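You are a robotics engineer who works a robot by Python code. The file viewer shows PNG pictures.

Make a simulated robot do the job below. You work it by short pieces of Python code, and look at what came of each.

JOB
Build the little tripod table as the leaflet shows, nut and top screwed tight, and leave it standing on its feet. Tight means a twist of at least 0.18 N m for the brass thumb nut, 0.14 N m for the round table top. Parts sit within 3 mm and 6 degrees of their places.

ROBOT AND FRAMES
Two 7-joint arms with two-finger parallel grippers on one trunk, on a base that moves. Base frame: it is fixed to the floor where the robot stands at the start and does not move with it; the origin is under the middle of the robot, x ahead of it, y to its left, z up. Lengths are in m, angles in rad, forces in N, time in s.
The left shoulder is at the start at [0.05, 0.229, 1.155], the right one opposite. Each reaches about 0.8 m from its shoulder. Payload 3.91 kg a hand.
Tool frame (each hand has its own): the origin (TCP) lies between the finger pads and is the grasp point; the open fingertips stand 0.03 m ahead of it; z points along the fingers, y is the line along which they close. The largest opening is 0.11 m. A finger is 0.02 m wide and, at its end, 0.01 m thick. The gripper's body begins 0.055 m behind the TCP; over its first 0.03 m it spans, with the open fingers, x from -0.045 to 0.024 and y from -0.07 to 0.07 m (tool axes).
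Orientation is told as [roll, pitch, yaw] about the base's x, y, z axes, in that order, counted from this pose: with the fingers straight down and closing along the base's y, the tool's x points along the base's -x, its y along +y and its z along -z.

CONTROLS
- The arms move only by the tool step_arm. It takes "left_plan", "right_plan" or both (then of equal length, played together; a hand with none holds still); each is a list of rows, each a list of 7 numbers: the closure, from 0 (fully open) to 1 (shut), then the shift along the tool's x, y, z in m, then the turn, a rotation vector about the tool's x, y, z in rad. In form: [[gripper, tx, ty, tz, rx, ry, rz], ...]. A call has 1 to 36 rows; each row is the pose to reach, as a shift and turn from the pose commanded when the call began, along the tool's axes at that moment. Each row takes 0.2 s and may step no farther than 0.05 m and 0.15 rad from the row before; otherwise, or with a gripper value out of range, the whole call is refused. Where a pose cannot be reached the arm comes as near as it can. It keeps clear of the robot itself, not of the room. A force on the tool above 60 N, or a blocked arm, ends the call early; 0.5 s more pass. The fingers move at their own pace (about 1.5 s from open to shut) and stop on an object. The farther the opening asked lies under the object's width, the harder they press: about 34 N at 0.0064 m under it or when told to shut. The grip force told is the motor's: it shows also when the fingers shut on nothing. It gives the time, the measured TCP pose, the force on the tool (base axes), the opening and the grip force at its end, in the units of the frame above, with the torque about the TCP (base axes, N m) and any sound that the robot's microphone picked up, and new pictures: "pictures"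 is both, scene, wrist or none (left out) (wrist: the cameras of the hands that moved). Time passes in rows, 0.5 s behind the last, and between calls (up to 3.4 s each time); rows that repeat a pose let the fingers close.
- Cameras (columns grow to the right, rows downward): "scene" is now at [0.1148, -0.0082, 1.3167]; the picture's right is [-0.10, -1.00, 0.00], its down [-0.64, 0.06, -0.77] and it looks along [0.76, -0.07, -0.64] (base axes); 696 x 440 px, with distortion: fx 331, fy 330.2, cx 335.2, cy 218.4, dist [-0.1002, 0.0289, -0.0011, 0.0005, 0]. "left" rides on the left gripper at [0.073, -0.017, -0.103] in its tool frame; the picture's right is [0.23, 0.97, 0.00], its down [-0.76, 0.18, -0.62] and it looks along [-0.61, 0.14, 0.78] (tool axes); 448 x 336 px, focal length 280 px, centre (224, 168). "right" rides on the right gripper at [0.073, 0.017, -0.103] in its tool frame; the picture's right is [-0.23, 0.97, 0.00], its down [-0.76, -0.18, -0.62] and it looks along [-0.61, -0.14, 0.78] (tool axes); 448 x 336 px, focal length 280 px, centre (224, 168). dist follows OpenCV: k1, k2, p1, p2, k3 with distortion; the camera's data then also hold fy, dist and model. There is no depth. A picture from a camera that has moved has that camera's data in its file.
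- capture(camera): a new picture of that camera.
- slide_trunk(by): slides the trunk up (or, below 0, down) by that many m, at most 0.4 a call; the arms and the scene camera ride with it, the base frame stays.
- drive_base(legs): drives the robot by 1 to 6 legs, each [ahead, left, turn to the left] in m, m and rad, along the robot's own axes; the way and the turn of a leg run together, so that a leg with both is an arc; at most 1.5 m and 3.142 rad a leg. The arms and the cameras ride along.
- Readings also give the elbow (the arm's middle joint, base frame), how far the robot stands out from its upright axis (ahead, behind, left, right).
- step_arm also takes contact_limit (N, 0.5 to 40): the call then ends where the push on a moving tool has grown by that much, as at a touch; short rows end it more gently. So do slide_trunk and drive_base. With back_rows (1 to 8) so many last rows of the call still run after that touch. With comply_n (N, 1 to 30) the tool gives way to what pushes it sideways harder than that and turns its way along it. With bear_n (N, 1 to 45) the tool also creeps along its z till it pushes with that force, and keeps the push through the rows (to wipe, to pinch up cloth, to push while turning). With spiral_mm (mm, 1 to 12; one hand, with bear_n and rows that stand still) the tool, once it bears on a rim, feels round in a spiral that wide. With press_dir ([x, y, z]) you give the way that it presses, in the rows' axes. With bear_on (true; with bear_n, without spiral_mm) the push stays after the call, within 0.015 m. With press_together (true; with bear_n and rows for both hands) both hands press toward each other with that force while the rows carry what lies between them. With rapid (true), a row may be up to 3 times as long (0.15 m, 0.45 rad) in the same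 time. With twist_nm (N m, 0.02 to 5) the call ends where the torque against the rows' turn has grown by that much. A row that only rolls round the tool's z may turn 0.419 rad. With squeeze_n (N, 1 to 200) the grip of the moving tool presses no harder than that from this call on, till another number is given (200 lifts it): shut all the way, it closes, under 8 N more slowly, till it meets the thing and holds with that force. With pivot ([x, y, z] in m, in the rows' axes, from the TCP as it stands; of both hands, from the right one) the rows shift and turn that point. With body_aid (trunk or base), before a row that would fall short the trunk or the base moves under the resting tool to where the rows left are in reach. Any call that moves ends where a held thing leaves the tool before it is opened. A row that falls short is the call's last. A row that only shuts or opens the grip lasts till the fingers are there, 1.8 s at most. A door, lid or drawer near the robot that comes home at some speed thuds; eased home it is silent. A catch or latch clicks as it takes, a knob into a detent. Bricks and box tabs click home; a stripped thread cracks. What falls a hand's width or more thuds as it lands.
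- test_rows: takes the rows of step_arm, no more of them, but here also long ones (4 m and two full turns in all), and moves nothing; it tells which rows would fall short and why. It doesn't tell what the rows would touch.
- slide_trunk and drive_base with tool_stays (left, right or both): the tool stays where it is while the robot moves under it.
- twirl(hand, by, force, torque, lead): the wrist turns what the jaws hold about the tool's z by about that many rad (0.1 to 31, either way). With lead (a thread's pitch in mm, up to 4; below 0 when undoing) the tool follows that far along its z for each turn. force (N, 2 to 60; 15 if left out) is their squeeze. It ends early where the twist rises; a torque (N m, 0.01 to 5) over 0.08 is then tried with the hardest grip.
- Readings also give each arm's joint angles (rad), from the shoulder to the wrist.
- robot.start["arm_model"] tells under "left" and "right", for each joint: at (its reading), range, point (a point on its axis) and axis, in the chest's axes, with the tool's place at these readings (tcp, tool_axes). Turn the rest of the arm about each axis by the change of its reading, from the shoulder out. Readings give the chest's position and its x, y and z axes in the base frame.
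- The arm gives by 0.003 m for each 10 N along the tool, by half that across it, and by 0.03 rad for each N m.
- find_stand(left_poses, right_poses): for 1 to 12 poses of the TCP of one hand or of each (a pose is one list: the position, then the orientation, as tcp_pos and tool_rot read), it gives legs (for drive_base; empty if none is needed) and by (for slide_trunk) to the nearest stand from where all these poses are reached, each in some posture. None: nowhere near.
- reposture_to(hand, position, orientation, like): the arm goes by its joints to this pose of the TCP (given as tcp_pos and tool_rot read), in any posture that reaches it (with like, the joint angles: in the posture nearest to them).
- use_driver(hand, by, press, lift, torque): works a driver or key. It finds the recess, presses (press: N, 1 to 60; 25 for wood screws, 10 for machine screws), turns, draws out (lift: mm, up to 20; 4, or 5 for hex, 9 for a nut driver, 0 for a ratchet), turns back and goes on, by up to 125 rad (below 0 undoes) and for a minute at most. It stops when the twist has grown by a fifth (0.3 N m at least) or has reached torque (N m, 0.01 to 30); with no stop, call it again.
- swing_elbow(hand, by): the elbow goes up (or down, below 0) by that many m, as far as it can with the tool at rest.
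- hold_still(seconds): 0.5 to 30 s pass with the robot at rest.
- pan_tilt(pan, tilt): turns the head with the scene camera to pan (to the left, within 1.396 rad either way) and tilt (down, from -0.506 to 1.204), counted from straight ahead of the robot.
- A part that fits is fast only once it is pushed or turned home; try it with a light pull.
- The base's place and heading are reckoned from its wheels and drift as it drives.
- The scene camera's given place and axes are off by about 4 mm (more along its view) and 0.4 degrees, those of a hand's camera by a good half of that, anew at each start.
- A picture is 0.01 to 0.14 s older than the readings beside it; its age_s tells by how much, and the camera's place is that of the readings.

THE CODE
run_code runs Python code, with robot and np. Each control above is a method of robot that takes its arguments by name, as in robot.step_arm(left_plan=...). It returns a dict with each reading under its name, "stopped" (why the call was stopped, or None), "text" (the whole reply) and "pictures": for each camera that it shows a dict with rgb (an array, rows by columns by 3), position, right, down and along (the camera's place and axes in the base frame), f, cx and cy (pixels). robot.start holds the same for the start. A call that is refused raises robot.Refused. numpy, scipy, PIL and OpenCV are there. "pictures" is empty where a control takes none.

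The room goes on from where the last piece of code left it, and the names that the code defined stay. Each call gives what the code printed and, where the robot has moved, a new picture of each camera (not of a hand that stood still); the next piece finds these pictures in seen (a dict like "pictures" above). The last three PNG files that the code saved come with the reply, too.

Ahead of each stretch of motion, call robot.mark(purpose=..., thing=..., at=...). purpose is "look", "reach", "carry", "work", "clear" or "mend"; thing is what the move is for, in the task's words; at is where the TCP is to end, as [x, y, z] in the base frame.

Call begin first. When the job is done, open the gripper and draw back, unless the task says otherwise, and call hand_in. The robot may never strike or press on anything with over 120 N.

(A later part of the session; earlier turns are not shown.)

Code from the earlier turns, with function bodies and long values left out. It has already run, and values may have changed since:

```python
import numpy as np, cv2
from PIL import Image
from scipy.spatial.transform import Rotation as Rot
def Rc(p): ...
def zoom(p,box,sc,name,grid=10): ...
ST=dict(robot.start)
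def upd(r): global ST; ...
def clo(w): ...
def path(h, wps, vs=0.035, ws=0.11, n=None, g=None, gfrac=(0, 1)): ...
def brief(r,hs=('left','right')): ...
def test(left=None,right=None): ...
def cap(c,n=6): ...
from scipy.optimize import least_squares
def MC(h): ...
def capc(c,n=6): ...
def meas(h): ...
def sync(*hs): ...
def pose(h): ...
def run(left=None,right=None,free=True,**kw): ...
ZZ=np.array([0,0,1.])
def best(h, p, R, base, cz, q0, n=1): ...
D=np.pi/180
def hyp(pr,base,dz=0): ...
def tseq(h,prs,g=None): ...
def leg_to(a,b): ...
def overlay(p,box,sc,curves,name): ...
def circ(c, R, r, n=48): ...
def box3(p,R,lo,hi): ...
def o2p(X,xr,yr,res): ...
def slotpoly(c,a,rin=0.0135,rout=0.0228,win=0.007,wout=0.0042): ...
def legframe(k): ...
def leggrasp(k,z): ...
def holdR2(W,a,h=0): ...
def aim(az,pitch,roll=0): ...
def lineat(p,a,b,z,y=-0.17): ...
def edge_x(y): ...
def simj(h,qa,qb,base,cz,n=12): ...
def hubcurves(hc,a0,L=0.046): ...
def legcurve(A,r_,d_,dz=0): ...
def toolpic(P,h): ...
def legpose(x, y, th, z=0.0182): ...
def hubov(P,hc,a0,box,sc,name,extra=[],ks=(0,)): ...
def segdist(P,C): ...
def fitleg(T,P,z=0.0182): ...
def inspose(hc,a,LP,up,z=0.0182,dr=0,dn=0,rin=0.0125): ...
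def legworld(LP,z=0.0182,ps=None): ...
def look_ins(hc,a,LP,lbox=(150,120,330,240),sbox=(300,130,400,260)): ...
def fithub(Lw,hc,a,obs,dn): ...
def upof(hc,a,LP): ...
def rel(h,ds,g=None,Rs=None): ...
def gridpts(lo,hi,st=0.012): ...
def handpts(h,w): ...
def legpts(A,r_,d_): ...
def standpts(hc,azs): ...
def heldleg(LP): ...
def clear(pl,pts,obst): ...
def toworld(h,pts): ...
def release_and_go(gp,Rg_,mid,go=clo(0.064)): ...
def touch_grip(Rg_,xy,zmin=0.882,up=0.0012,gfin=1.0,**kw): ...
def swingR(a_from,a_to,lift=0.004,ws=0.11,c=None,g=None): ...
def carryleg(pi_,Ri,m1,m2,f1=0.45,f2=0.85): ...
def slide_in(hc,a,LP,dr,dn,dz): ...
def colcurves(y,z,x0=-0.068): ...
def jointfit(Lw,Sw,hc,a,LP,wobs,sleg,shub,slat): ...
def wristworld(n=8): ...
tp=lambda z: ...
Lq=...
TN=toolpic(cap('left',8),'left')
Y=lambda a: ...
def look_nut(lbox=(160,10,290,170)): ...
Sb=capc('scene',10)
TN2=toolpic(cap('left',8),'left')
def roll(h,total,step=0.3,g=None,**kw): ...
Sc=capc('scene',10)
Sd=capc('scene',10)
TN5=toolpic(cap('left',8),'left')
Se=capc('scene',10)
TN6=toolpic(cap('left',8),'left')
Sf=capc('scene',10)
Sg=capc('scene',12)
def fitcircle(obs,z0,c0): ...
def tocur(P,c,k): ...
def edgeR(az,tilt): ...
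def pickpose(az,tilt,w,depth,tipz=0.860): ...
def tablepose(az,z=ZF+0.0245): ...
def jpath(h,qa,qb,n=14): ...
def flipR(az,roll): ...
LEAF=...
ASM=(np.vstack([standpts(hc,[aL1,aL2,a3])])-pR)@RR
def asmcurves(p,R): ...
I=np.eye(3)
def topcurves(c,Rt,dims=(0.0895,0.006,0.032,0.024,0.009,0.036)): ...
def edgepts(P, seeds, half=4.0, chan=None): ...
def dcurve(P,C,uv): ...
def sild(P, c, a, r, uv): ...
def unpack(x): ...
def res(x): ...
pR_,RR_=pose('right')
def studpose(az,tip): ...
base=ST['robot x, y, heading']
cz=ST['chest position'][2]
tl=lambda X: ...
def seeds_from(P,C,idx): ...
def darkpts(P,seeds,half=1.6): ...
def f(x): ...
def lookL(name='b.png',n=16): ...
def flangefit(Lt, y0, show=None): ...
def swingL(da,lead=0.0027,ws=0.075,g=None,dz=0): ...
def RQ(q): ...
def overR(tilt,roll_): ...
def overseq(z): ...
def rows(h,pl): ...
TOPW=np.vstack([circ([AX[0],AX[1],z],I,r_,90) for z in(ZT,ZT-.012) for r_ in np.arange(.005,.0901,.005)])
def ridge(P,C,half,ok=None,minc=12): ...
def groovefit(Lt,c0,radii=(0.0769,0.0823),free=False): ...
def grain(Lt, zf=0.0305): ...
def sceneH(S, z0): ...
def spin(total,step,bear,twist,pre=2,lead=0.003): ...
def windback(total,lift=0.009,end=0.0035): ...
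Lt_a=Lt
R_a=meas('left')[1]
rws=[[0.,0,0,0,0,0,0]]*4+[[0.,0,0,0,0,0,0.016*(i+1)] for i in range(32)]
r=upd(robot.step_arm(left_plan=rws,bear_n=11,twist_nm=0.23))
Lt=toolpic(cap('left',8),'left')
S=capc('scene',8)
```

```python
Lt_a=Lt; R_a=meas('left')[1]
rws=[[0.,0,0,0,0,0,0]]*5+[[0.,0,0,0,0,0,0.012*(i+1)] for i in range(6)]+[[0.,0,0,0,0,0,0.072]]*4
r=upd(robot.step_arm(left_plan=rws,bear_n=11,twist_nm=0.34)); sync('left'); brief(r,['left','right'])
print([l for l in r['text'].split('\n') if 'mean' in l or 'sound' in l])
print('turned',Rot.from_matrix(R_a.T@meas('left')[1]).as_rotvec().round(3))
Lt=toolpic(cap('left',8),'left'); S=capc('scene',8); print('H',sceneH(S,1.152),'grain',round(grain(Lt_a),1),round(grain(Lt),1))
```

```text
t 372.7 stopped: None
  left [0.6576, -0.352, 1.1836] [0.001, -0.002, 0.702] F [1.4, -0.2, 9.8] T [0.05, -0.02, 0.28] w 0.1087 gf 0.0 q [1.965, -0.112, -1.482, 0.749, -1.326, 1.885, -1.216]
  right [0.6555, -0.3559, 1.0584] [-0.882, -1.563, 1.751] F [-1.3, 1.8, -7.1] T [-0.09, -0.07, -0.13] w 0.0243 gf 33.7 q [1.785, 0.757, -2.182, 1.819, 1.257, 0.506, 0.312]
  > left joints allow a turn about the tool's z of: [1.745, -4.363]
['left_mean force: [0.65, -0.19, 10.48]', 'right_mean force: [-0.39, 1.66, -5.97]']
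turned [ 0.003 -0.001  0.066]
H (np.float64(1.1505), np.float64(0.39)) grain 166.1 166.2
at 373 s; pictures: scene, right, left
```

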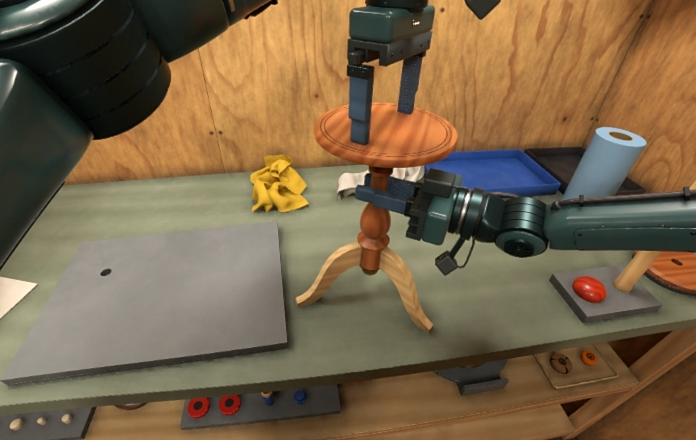

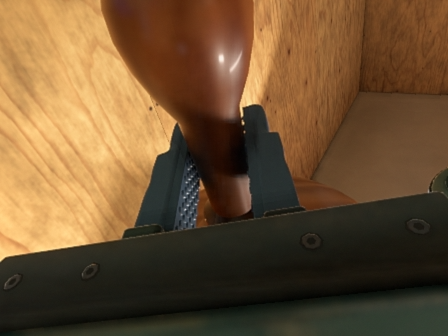

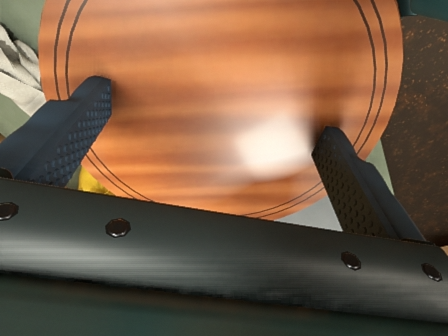

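```python
pL,RL=pose('left'); Lm=MC('left'); cxy=np.array([0.656,-0.353])
keys=np.array([[*cxy,.895],[*cxy,.97]]+[[cxy[0]+.135*np.cos(a*D),cxy[1]+.135*np.sin(a*D),.845] for a in(212,-28,92)])
TAB=np.vstack([TOPW-[0,0,.008],pR_+ASM@RR_.T])
rs=np.random.RandomState(1); cand=[]
for i in range(40000):
    p=np.array([rs.uniform(.6,.82),rs.uniform(-.14,.02),rs.uniform(1.0,1.12)]); rv=rs.normal(size=3)*.8; R=Rot.from_rotvec(rv).as_matrix()@RL
    K_=(keys-p)@R; c=(K_-Lm['position'])@Rc(Lm)
    if (c[:,2]<.05).any(): continue
    u=224+280*c[:,0]/c[:,2]; v=168+280*c[:,1]/c[:,2]
    if not((u>20)&(u<430)&(v>8)&(v<172+.12*u)&~((u<120)&(v>68))&~((u>300)&(v>118))).all(): continue
    cam=p+R@Lm['position']; el=np.degrees(np.arctan2(cam[2]-.91,np.linalg.norm(cam[:2]-cxy)))
    cand.append((np.linalg.norm(rv)+el/45,el,p,R,rv))
cand.sort(key=lambda c:c[0]); q0=np.array(ST['left_joint angles'])
for c in cand[:8]:
    m,q,e=best('left',c[2],c[3],base,cz,q0); print(round(c[0],2),'el',round(c[1]),c[2].round(3),'rot',round(np.linalg.norm(c[4]),2),'z',c[3][:,2].round(2),'x',c[3][:,0].round(2),'m %.2f'%m,q.round(2),e.round(2))
```

```text
1.83 el 28 [0.651 0.01  1.056] rot 1.2 z [-0.31 -0.86 -0.4 ] x [-0.79  0.    0.61] m 0.55 [ 0.7   1.33 -0.62  1.65 -0.61  1.46 -2.24] [0.44 0.31 1.1 ]
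1.85 el 20 [0.72  0.019 1.007] rot 1.41 z [-0.41 -0.86 -0.32] x [-0.87  0.26  0.42] m 0.26 [ 0.91  1.03 -0.79  1.14 -0.69  1.74 -2.71] [0.5  0.24 1.06]
1.86 el 25 [ 0.607 -0.013  1.033] rot 1.3 z [-0.02 -0.96 -0.27] x [-0.77 -0.16  0.61] m 0.43 [ 1.14  1.66 -1.42  2.04 -0.22  0.86 -2.57] [0.37 0.34 1.16]
1.87 el 25 [ 0.719 -0.024  1.012] rot 1.32 z [-0.52 -0.74 -0.42] x [-0.82  0.28  0.5 ] m 0.26 [ 1.2   0.97 -1.15  1.12 -0.68  1.75 -2.63] [0.53 0.22 1.1 ]
1.87 el 21 [0.681 0.012 1.009] rot 1.4 z [-0.22 -0.96 -0.17] x [-0.68  0.02  0.73] m 0.59 [ 0.38  1.15 -0.35  1.5  -0.57  1.42 -2.24] [0.44 0.29 1.04]
1.88 el 26 [ 0.667 -0.033  1.029] rot 1.3 z [-0.26 -0.92 -0.3 ] x [-0.79  0.03  0.61] m 0.63 [ 0.49  1.11 -0.37  1.64 -0.75  1.38 -2.2 ] [0.45 0.28 1.04]
1.88 el 29 [ 0.604 -0.086  1.035] rot 1.24 z [-0.09 -0.92 -0.37] x [-0.92 -0.07  0.39] m 0.42 [ 0.2   1.15 -0.14  2.09 -0.99  1.02 -2.1 ] [0.42 0.3  1.03]
1.9 el 27 [ 0.611 -0.023  1.049] rot 1.31 z [-0.29 -0.79 -0.54] x [-0.96  0.25  0.15] m 0.50 [ 0.41  1.21 -0.2   1.9  -0.9   1.46 -2.5 ] [0.43 0.3  1.06]
at 373 s; pictures: none, as the robot has not moved
```

```python
c=cand[5]; pE,RE=c[2]+[-0.01,0,0.005],c[3]; rv=c[4]
Ru=lambda u:Rot.from_rotvec(rv*u).as_matrix()@RL
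pl=path('left',[(pL+ZZ*0.028,RL),(pL+[0,0.10,0.04],Ru(.25)),(np.array([0.657,-0.14,1.17]),Ru(.6)),(pE,RE)],vs=0.03)
hp=handpts('left',.11); cl=clear(pl,hp,TAB); print(len(pl),cl,min(clear(pl,hp,LEAF)))
t=test(left=pl)
if 'every row' in t['text'] and min(cl[4:])>15:
    robot.mark(purpose='clear',thing='round table top',at=[float(v) for v in pE])
    r=run(left=pl); brief(r,['right']); print(ST['left_elbow'])
    Lw=wristworld(16); zoom(Lw,np.array([0,0,448,240]),3,'a.png')
```

```text
16 [3, 19, 25, 28, 44, 44, 39, 46, 63, 79, 100, 123, 150, 172, 186, 191] 95
every row is in reach
  err left [ 1.  -1.3 -3.9] [ 0.001  0.005 -0.008]
t 376.4 stopped: None
  left [0.6576, -0.034, 1.0297] [-1.187, 0.658, -0.04] F [-0.7, 0.1, -0.1] T [0.03, 0.03, -0.04] w 0.1087 gf 0.1 q [0.89, 1.314, -0.988, 1.682, -0.466, 1.222, -2.403]
  > left joints allow a turn about the tool's z of: [0.698, -5.585]
t 376.4 stopped: None
  right [0.6536, -0.3555, 1.0572] [-0.684, -1.564, 1.56] F [-0.3, -0.4, -0.8] T [-0.12, -0.06, -0.01] w 0.0243 gf 34.2 q [1.789, 0.754, -2.189, 1.813, 1.248, 0.513, 0.325]
  > left joints allow a turn about the tool's z of: [0.698, -5.585]
[0.4566, 0.3003, 1.1103]
at 376 s; pictures: scene, right, left, a.png
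```

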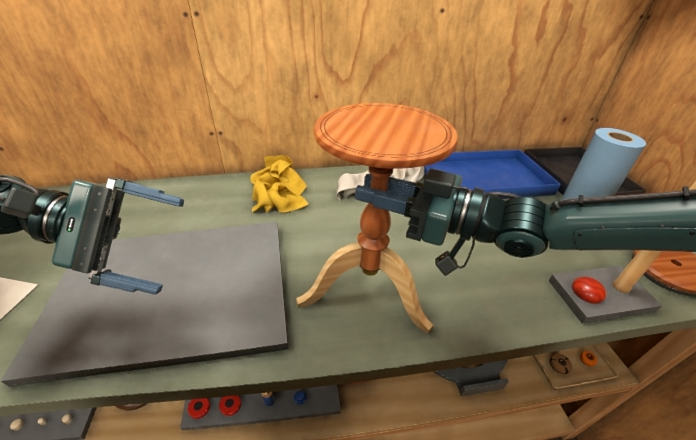

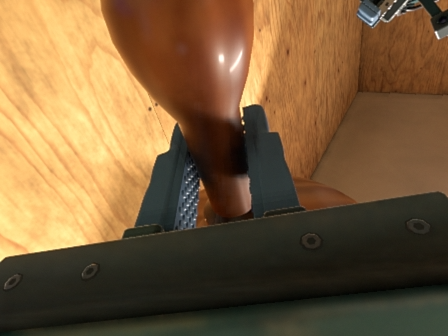

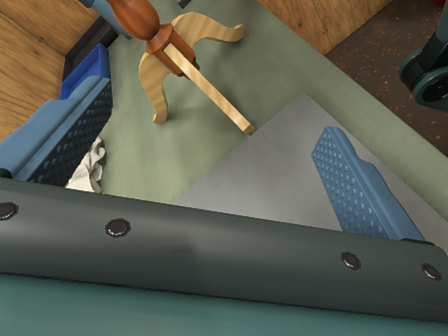

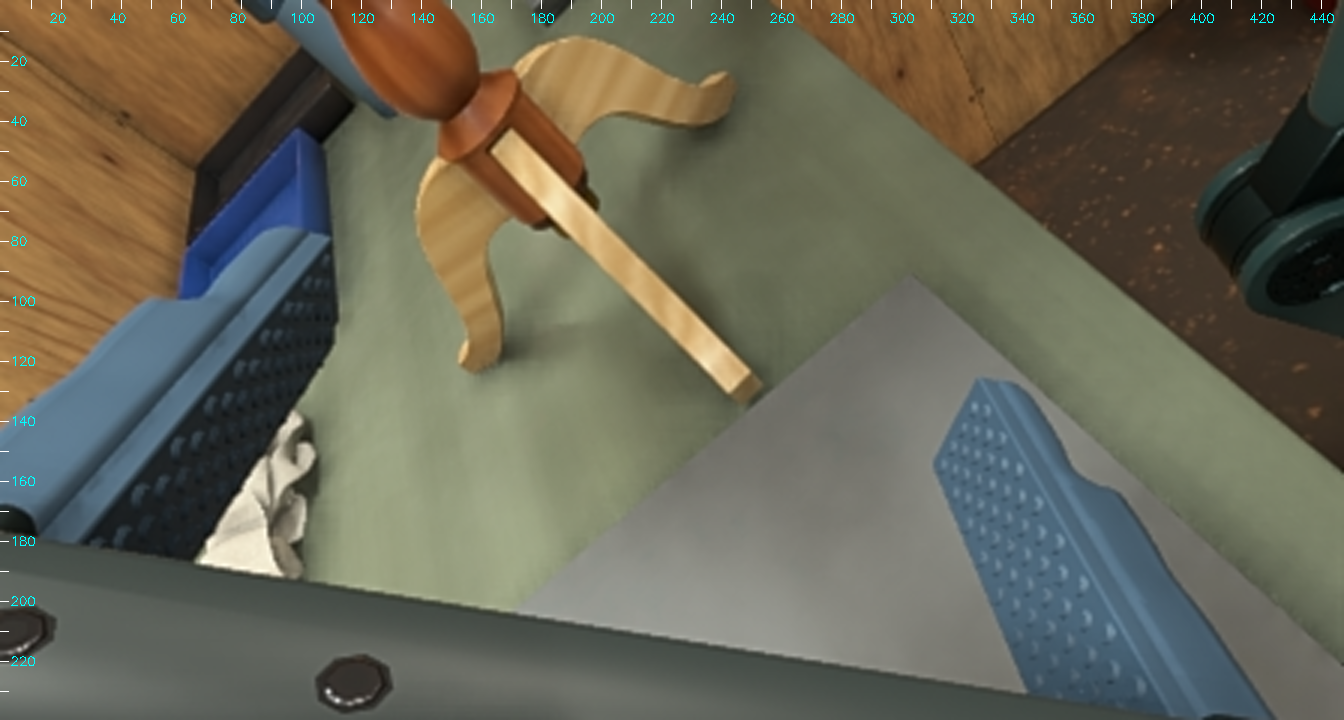

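```python
sync('right'); p,R=pose('right'); b=-R[:,2]; b[2]=0; b/=np.linalg.norm(b)
g1=clo(0.07)
pl=[(g1,p,R)]+[(g1,p+b*d,R) for d in(0.004,0.014,0.03,0.05,0.072,0.094,0.116,0.136,0.15,0.158,0.16)]
t=test(right=pl)
if 'every row' in t['text']:
    robot.mark(purpose='clear',thing='tripod table',at=[float(v) for v in pl[-1][1]])
    r=run(right=pl); print(ST['right_elbow'])
    Rt_=toolpic(cap('right',24),'right'); E=dict(Rt_); x=Rt_['rgb'].astype(float)/255; E['rgb']=(np.clip(x*1.2,0,1)**0.75*255).astype(np.uint8)
    zoom(E,np.array([60,0,380,220]),4,'a.png')
    S=capc('scene',24); zoom(S,np.array([280,90,480,350]),4,'b.png')
```

```text
every row is in reach
  err right [0.4 0.2 0.8] [-0.002 -0.    -0.003]
t 379.8 stopped: None
  right [0.5516, -0.4782, 1.058] [-0.743, -1.562, 1.616] F [0.8, -0.2, -0.4] T [0.06, -0.01, -0.02] w 0.0696 gf 0.0 q [1.803, 1.288, -2.171, 1.96, 0.485, 0.618, 0.895]
  > right joints allow a turn about the tool's z of: [2.269, -5.236]
[0.1611, -0.7034, 1.1711]
at 380 s; pictures: scene, right, a.png, b.png
```

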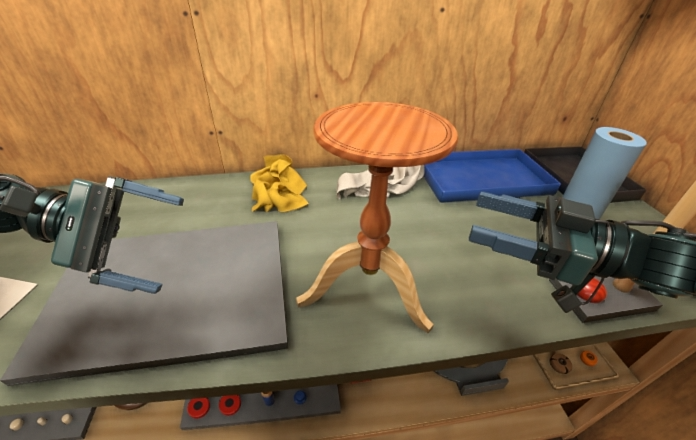

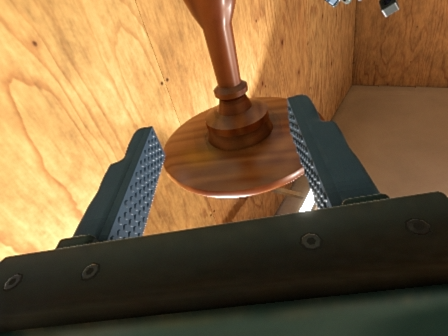

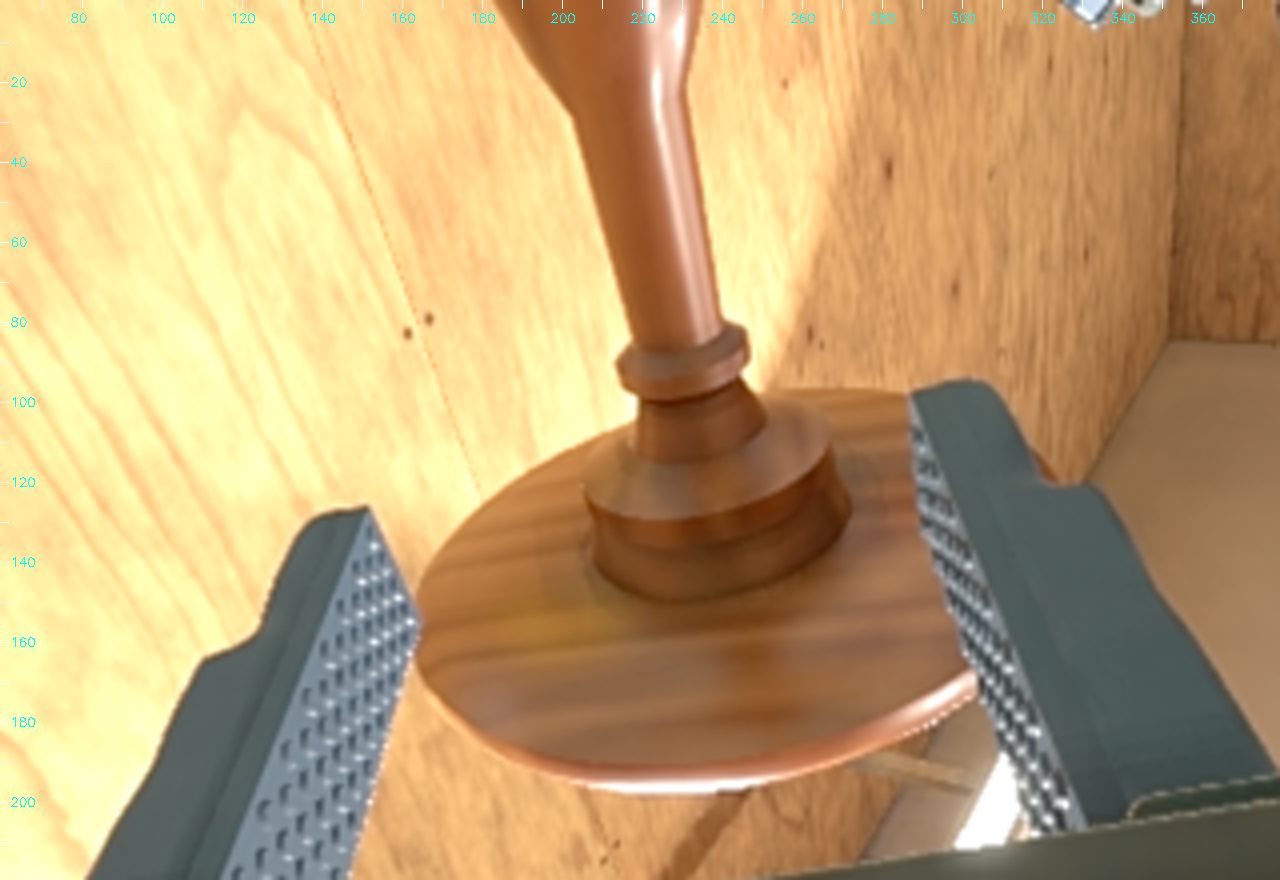

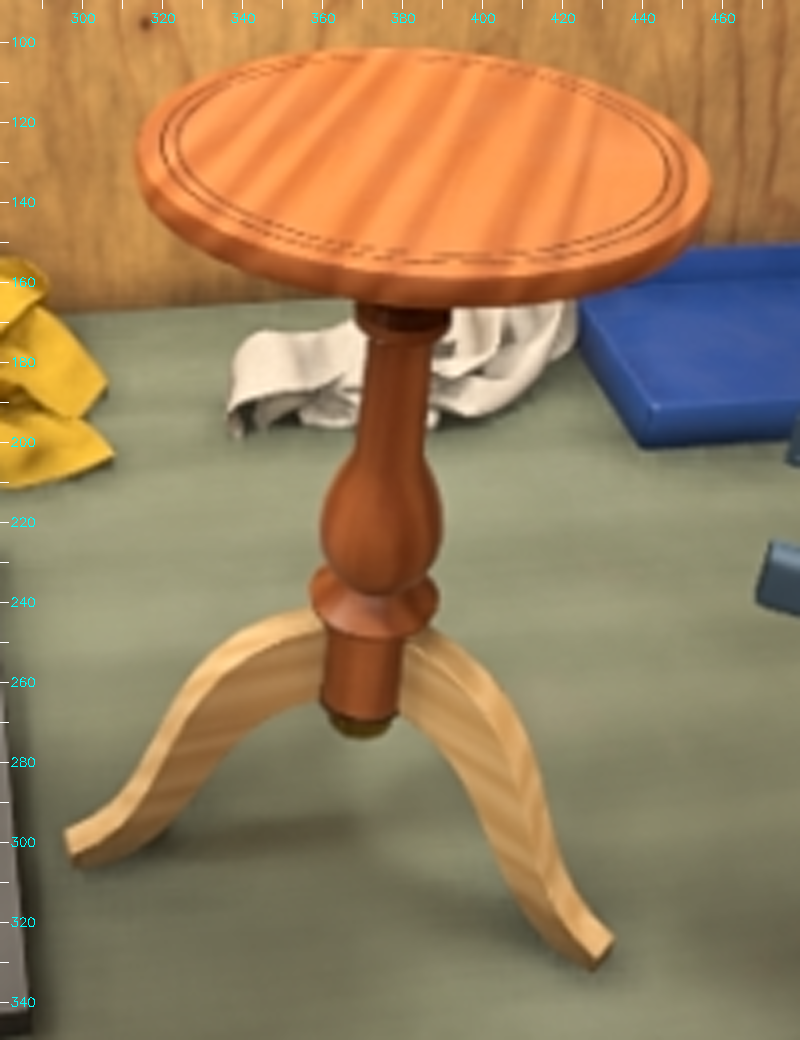

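```python
pr,Rr=meas('right'); Rw=dict(E); Rw.update(position=pr+Rr@Rt_['position'],right=Rr@Rt_['right'],down=Rr@Rt_['down'],along=Rr@Rt_['along'])
Lw=wristworld(32); S=capc('scene',32)
# top's pose from the head picture
x=np.array([.655,-.354,1.152,0,0]); 
for half in(2.0,1.5):
    B=Rot.from_rotvec([x[3],x[4],0]).as_matrix(); okf=lambda u,v: abs(u-385)>45
    e=[ridge(S,circ(x[:3],B,r_,160),half,okf,6) for r_ in(.0769,.082)]
    er=edgepts(S,seeds_from(S,circ(x[:3]-ZZ*.001,B,.089,72),list(range(58,72,2))+list(range(0,8,2))),2.5)
    def f(x):
        B=Rot.from_rotvec([x[3],x[4],0]).as_matrix(); return np.r_[dcurve(S,circ(x[:3],B,.0769,240),e[0]),dcurve(S,circ(x[:3],B,.082,240),e[1])]
    so=least_squares(f,x,x_scale=.001,loss='soft_l1',f_scale=.2); x=so.x
print('top',x.round(4),np.abs(so.fun).mean().round(2),len(so.fun))
# flange and boss in the right camera
near=lambda c,r_:[i for i,q in enumerate(circ(c,I,r_,48)[:48]) if (q-c)[:2]@(Rw['position']-c)[:2]/np.linalg.norm((Rw['position']-c)[:2])/r_>.55]
fl=np.array([[206,123],[211,127],[219,129.3],[229,129.3],[241,127.5],[252,123.5],[261,118],[266.5,111.5]])
ft=np.array([[211,133],[220,135.7],[230,135.7],[242,133.7],[254,129.3],[263,123.5]])
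bt=np.array([[208,141],[215,146.5],[226,149.6],[238,149.3],[251,146],[262,140],[270,132]])
def g(y): return np.r_[dcurve(Rw,circ([y[0],y[1],y[2]],I,.0328,200),fl),dcurve(Rw,circ([y[0],y[1],y[3]],I,.0328,200),ft),dcurve(Rw,circ([y[0],y[1],y[4]],I,.0355,200),bt)]
so=least_squares(g,[.655,-.354,1.117,1.126,1.142],x_scale=.001); y=so.x; print('flange lower/upper edge, boss root',y.round(4),'boss root - flange face',round(y[4]-y[3],4),np.abs(so.fun).mean().round(2))
ax=np.array([.6555,-.353,0]); zf=1.1255
cs=[circ(ax+ZZ*(zf-.068-h),I,r_) for h,r_ in[(.1405,.02),(.1525,.014),(.1625,.014)]]
Eb=lambda P,k:dict(P,rgb=(np.clip(P['rgb']/255*k,0,1)**.7*255).astype(np.uint8))
zoom(Eb(S,1.5),np.array([345,228,400,285]),16,'a.png',grid=5); zoom(Eb(Lw,1.5),np.array([135,10,220,95]),11,'b.png',grid=5)
overlay(Rw,np.array([190,85,290,165]),10,[circ([y[0],y[1],z],I,r_,96) for z,r_ in[(y[2],.0328),(y[3],.0328),(y[4],.0355)]],'c.png')
```

```text
top [ 0.6608 -0.3565  1.1503  0.0032 -0.0022] 0.07 153
flange lower/upper edge, boss root [ 0.6553 -0.3544  1.1178  1.125   1.1394] boss root - flange face 0.0144 0.22
at 380 s; pictures: a.png, b.png, c.png
```

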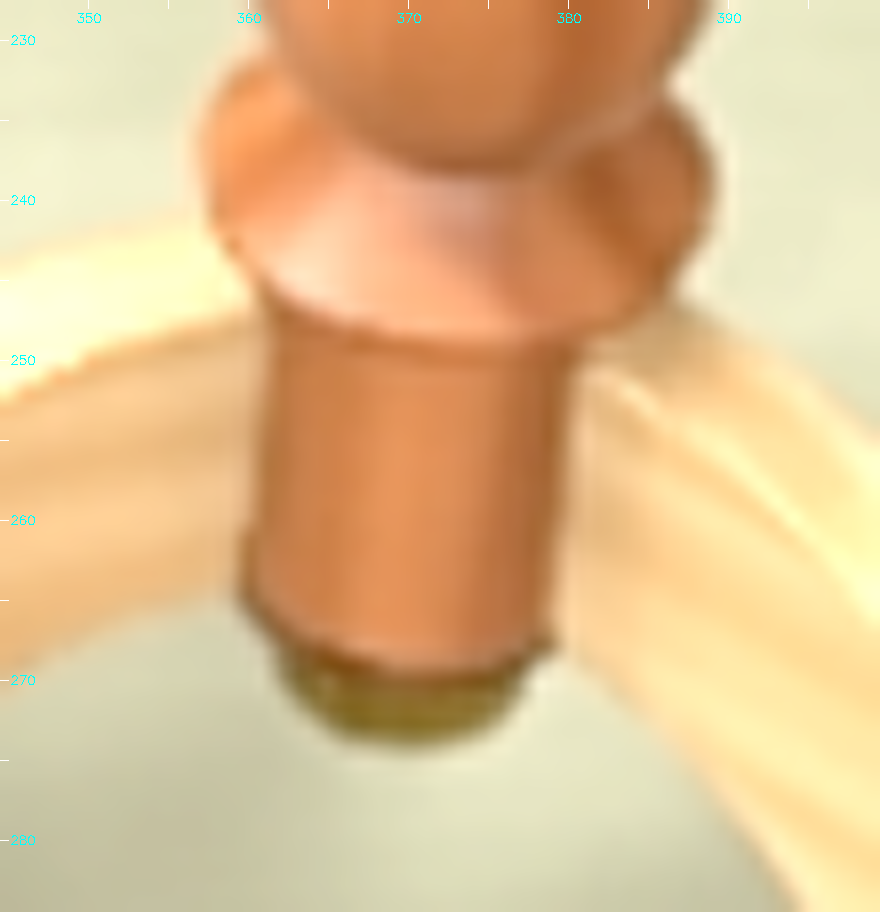

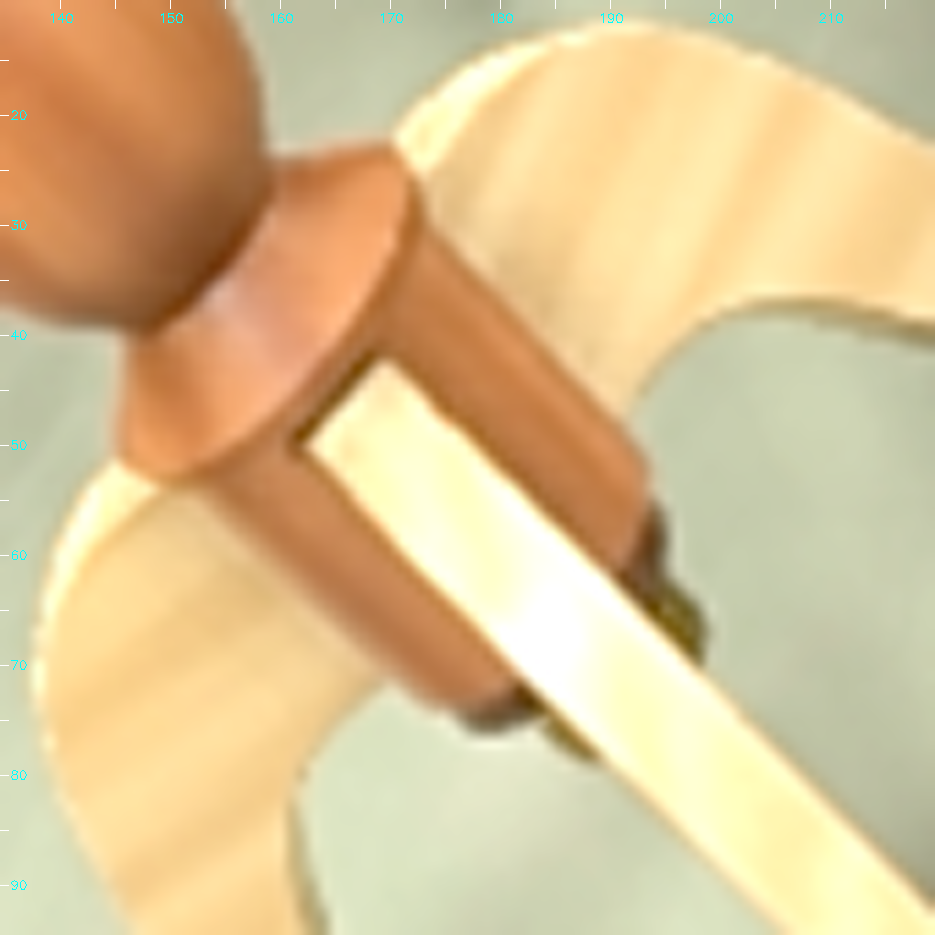

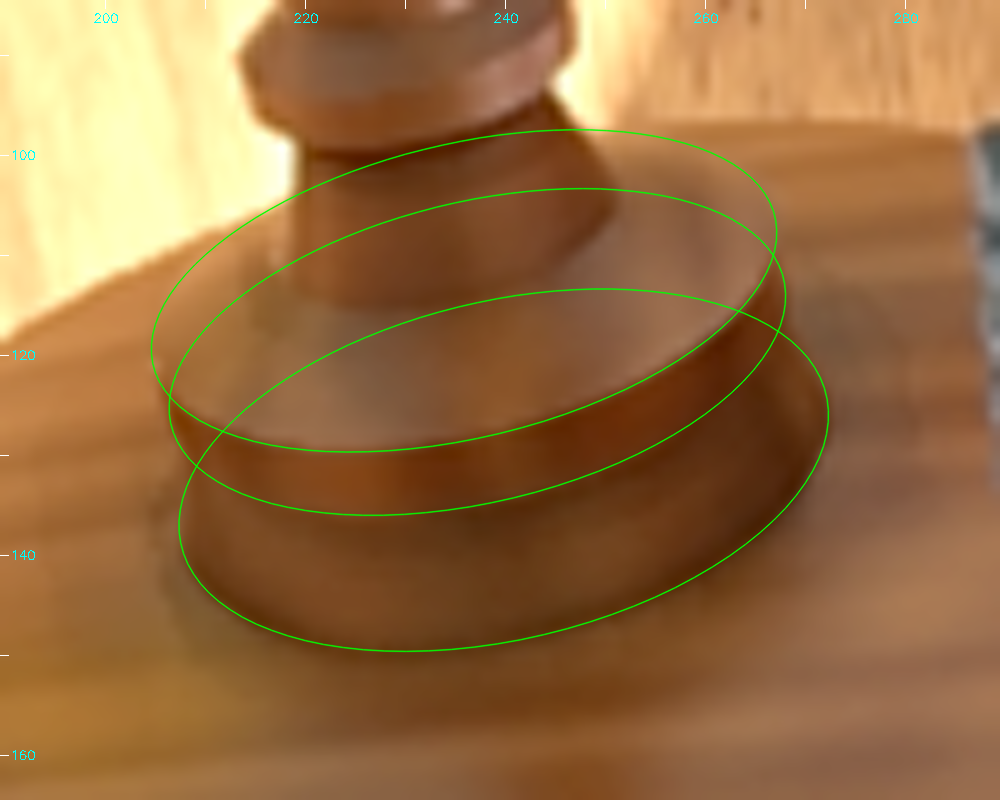

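```python
import linecache
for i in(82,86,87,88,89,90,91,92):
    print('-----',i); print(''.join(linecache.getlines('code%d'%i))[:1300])
def tile(ps,box,sc,name):
    ims=[zoom(Eb(P,1.2),np.array(box),sc,'tmp.png',grid=10) for P in ps]; Image.fromarray(np.hstack(ims)).save(name)
tile([Sb,Sc,Sd,Se,Sf,Sg],[340,130,395,215],5,'a.png')
tile([TN,TN2,TN5,TN6],[180,50,290,170],4,'b.png')
zoom(Eb(Lq,1.2),np.array([120,60,290,190]),6,'c.png')
```

```text
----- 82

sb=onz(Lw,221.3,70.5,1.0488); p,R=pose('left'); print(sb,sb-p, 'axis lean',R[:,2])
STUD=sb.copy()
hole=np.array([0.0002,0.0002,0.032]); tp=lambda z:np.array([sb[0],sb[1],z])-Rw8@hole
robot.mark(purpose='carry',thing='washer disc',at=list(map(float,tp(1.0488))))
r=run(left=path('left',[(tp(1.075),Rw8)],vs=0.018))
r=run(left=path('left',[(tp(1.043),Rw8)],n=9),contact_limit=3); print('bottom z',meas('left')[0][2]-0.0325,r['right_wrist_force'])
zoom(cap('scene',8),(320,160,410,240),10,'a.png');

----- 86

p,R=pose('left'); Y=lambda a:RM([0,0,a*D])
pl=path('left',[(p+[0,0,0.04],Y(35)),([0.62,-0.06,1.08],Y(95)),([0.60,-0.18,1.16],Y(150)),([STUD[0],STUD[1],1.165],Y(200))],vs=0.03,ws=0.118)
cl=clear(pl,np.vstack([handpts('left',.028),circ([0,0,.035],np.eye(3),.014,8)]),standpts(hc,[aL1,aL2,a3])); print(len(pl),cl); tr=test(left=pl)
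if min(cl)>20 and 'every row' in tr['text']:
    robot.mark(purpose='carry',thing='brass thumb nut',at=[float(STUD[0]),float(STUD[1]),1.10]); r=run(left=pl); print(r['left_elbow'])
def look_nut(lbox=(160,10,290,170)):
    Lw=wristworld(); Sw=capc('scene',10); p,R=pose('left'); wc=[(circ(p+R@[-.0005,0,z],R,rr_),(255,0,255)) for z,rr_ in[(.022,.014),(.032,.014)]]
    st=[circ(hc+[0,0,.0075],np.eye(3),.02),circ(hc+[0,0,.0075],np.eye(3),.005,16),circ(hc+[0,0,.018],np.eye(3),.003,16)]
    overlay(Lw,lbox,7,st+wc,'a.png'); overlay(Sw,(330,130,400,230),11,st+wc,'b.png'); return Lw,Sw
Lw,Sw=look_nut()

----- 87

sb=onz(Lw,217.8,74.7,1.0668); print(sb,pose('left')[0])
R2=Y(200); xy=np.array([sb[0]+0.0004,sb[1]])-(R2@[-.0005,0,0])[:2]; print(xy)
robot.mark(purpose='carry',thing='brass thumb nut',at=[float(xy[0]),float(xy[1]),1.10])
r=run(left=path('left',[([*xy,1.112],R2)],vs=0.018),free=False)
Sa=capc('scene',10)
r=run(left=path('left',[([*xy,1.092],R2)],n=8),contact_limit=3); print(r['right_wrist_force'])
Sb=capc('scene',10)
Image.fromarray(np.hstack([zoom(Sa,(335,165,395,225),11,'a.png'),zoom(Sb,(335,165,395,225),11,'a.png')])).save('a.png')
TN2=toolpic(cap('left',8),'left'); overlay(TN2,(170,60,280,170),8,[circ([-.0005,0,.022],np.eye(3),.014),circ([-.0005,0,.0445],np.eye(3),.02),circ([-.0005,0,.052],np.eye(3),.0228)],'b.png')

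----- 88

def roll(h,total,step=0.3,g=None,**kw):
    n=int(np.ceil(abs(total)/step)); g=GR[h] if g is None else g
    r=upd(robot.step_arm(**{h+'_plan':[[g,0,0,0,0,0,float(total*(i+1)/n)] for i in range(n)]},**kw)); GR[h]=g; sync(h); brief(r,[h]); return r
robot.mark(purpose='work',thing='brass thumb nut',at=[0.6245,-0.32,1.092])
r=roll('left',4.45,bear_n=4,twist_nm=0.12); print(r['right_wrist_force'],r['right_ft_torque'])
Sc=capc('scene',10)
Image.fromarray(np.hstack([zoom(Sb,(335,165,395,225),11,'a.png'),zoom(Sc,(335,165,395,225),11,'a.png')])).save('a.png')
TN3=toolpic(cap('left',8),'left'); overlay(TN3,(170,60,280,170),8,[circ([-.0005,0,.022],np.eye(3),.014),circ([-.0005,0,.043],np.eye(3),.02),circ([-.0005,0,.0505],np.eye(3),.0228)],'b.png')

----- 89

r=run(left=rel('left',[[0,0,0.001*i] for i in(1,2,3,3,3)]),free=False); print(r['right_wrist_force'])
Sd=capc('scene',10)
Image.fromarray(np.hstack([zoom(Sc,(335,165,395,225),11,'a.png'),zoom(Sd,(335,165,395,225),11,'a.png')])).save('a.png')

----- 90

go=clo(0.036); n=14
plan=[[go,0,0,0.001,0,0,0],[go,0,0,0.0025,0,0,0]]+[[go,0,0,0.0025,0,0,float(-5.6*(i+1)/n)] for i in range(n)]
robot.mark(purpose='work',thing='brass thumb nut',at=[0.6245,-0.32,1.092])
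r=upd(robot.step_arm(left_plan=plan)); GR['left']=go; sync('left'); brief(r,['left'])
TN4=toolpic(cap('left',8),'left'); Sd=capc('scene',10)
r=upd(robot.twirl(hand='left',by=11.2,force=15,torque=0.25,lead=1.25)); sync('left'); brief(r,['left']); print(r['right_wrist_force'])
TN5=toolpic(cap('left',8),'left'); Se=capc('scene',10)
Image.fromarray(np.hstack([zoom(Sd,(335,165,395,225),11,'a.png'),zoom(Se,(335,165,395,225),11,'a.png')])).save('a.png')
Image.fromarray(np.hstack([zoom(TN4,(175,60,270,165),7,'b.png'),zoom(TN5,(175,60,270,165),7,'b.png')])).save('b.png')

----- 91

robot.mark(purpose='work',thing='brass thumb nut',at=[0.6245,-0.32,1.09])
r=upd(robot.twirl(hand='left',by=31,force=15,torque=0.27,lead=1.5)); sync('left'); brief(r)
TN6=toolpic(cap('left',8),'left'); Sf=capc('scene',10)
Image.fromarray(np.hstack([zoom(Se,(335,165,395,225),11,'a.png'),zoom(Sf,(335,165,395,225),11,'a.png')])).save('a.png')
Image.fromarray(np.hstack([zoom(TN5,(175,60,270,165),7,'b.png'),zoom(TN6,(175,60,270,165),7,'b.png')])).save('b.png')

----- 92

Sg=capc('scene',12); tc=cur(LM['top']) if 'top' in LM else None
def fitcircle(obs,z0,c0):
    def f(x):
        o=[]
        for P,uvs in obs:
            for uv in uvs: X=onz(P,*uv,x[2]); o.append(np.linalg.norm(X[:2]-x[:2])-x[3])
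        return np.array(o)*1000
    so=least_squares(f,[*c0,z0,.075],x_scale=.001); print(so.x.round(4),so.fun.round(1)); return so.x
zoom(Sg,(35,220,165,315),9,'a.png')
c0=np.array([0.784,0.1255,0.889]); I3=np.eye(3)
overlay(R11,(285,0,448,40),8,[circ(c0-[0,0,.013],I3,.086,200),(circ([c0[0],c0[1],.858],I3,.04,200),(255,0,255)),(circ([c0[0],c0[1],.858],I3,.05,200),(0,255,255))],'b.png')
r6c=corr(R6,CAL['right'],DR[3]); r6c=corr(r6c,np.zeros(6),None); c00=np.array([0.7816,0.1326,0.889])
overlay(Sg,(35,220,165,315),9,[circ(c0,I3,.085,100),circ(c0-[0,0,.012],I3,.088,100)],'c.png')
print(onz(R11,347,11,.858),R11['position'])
at 380 s; pictures: tmp.png, b.png, c.png
```

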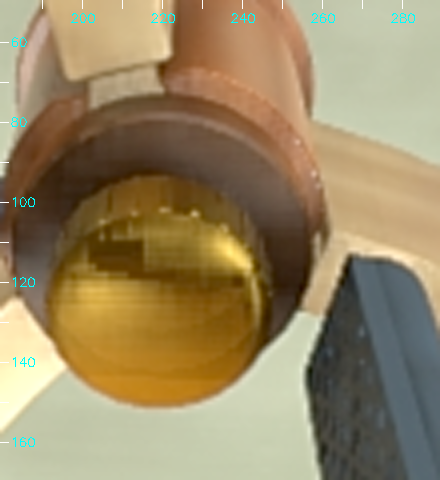

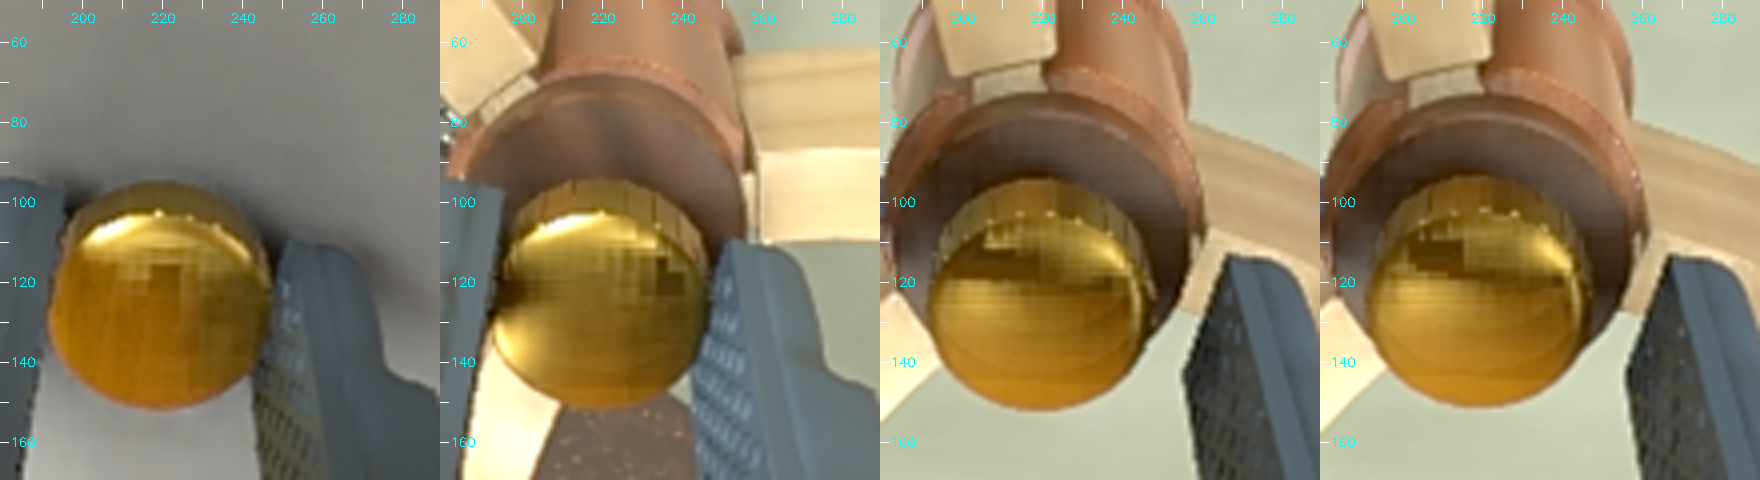

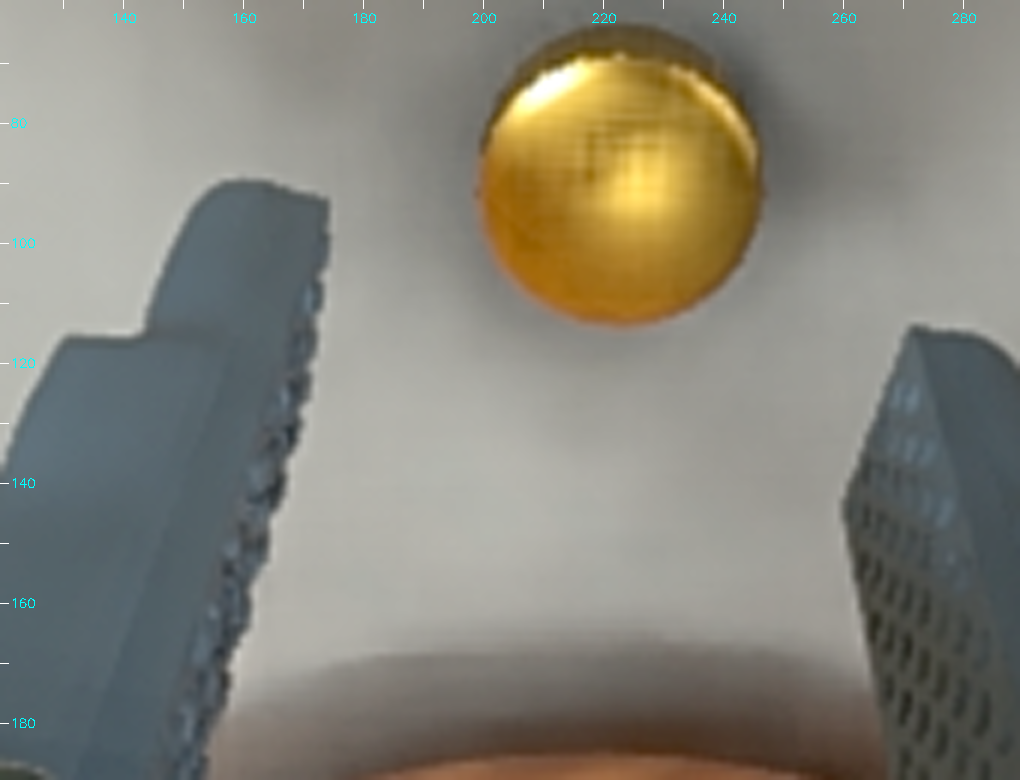

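Request:
hand_in()

```text
Handed in.
```

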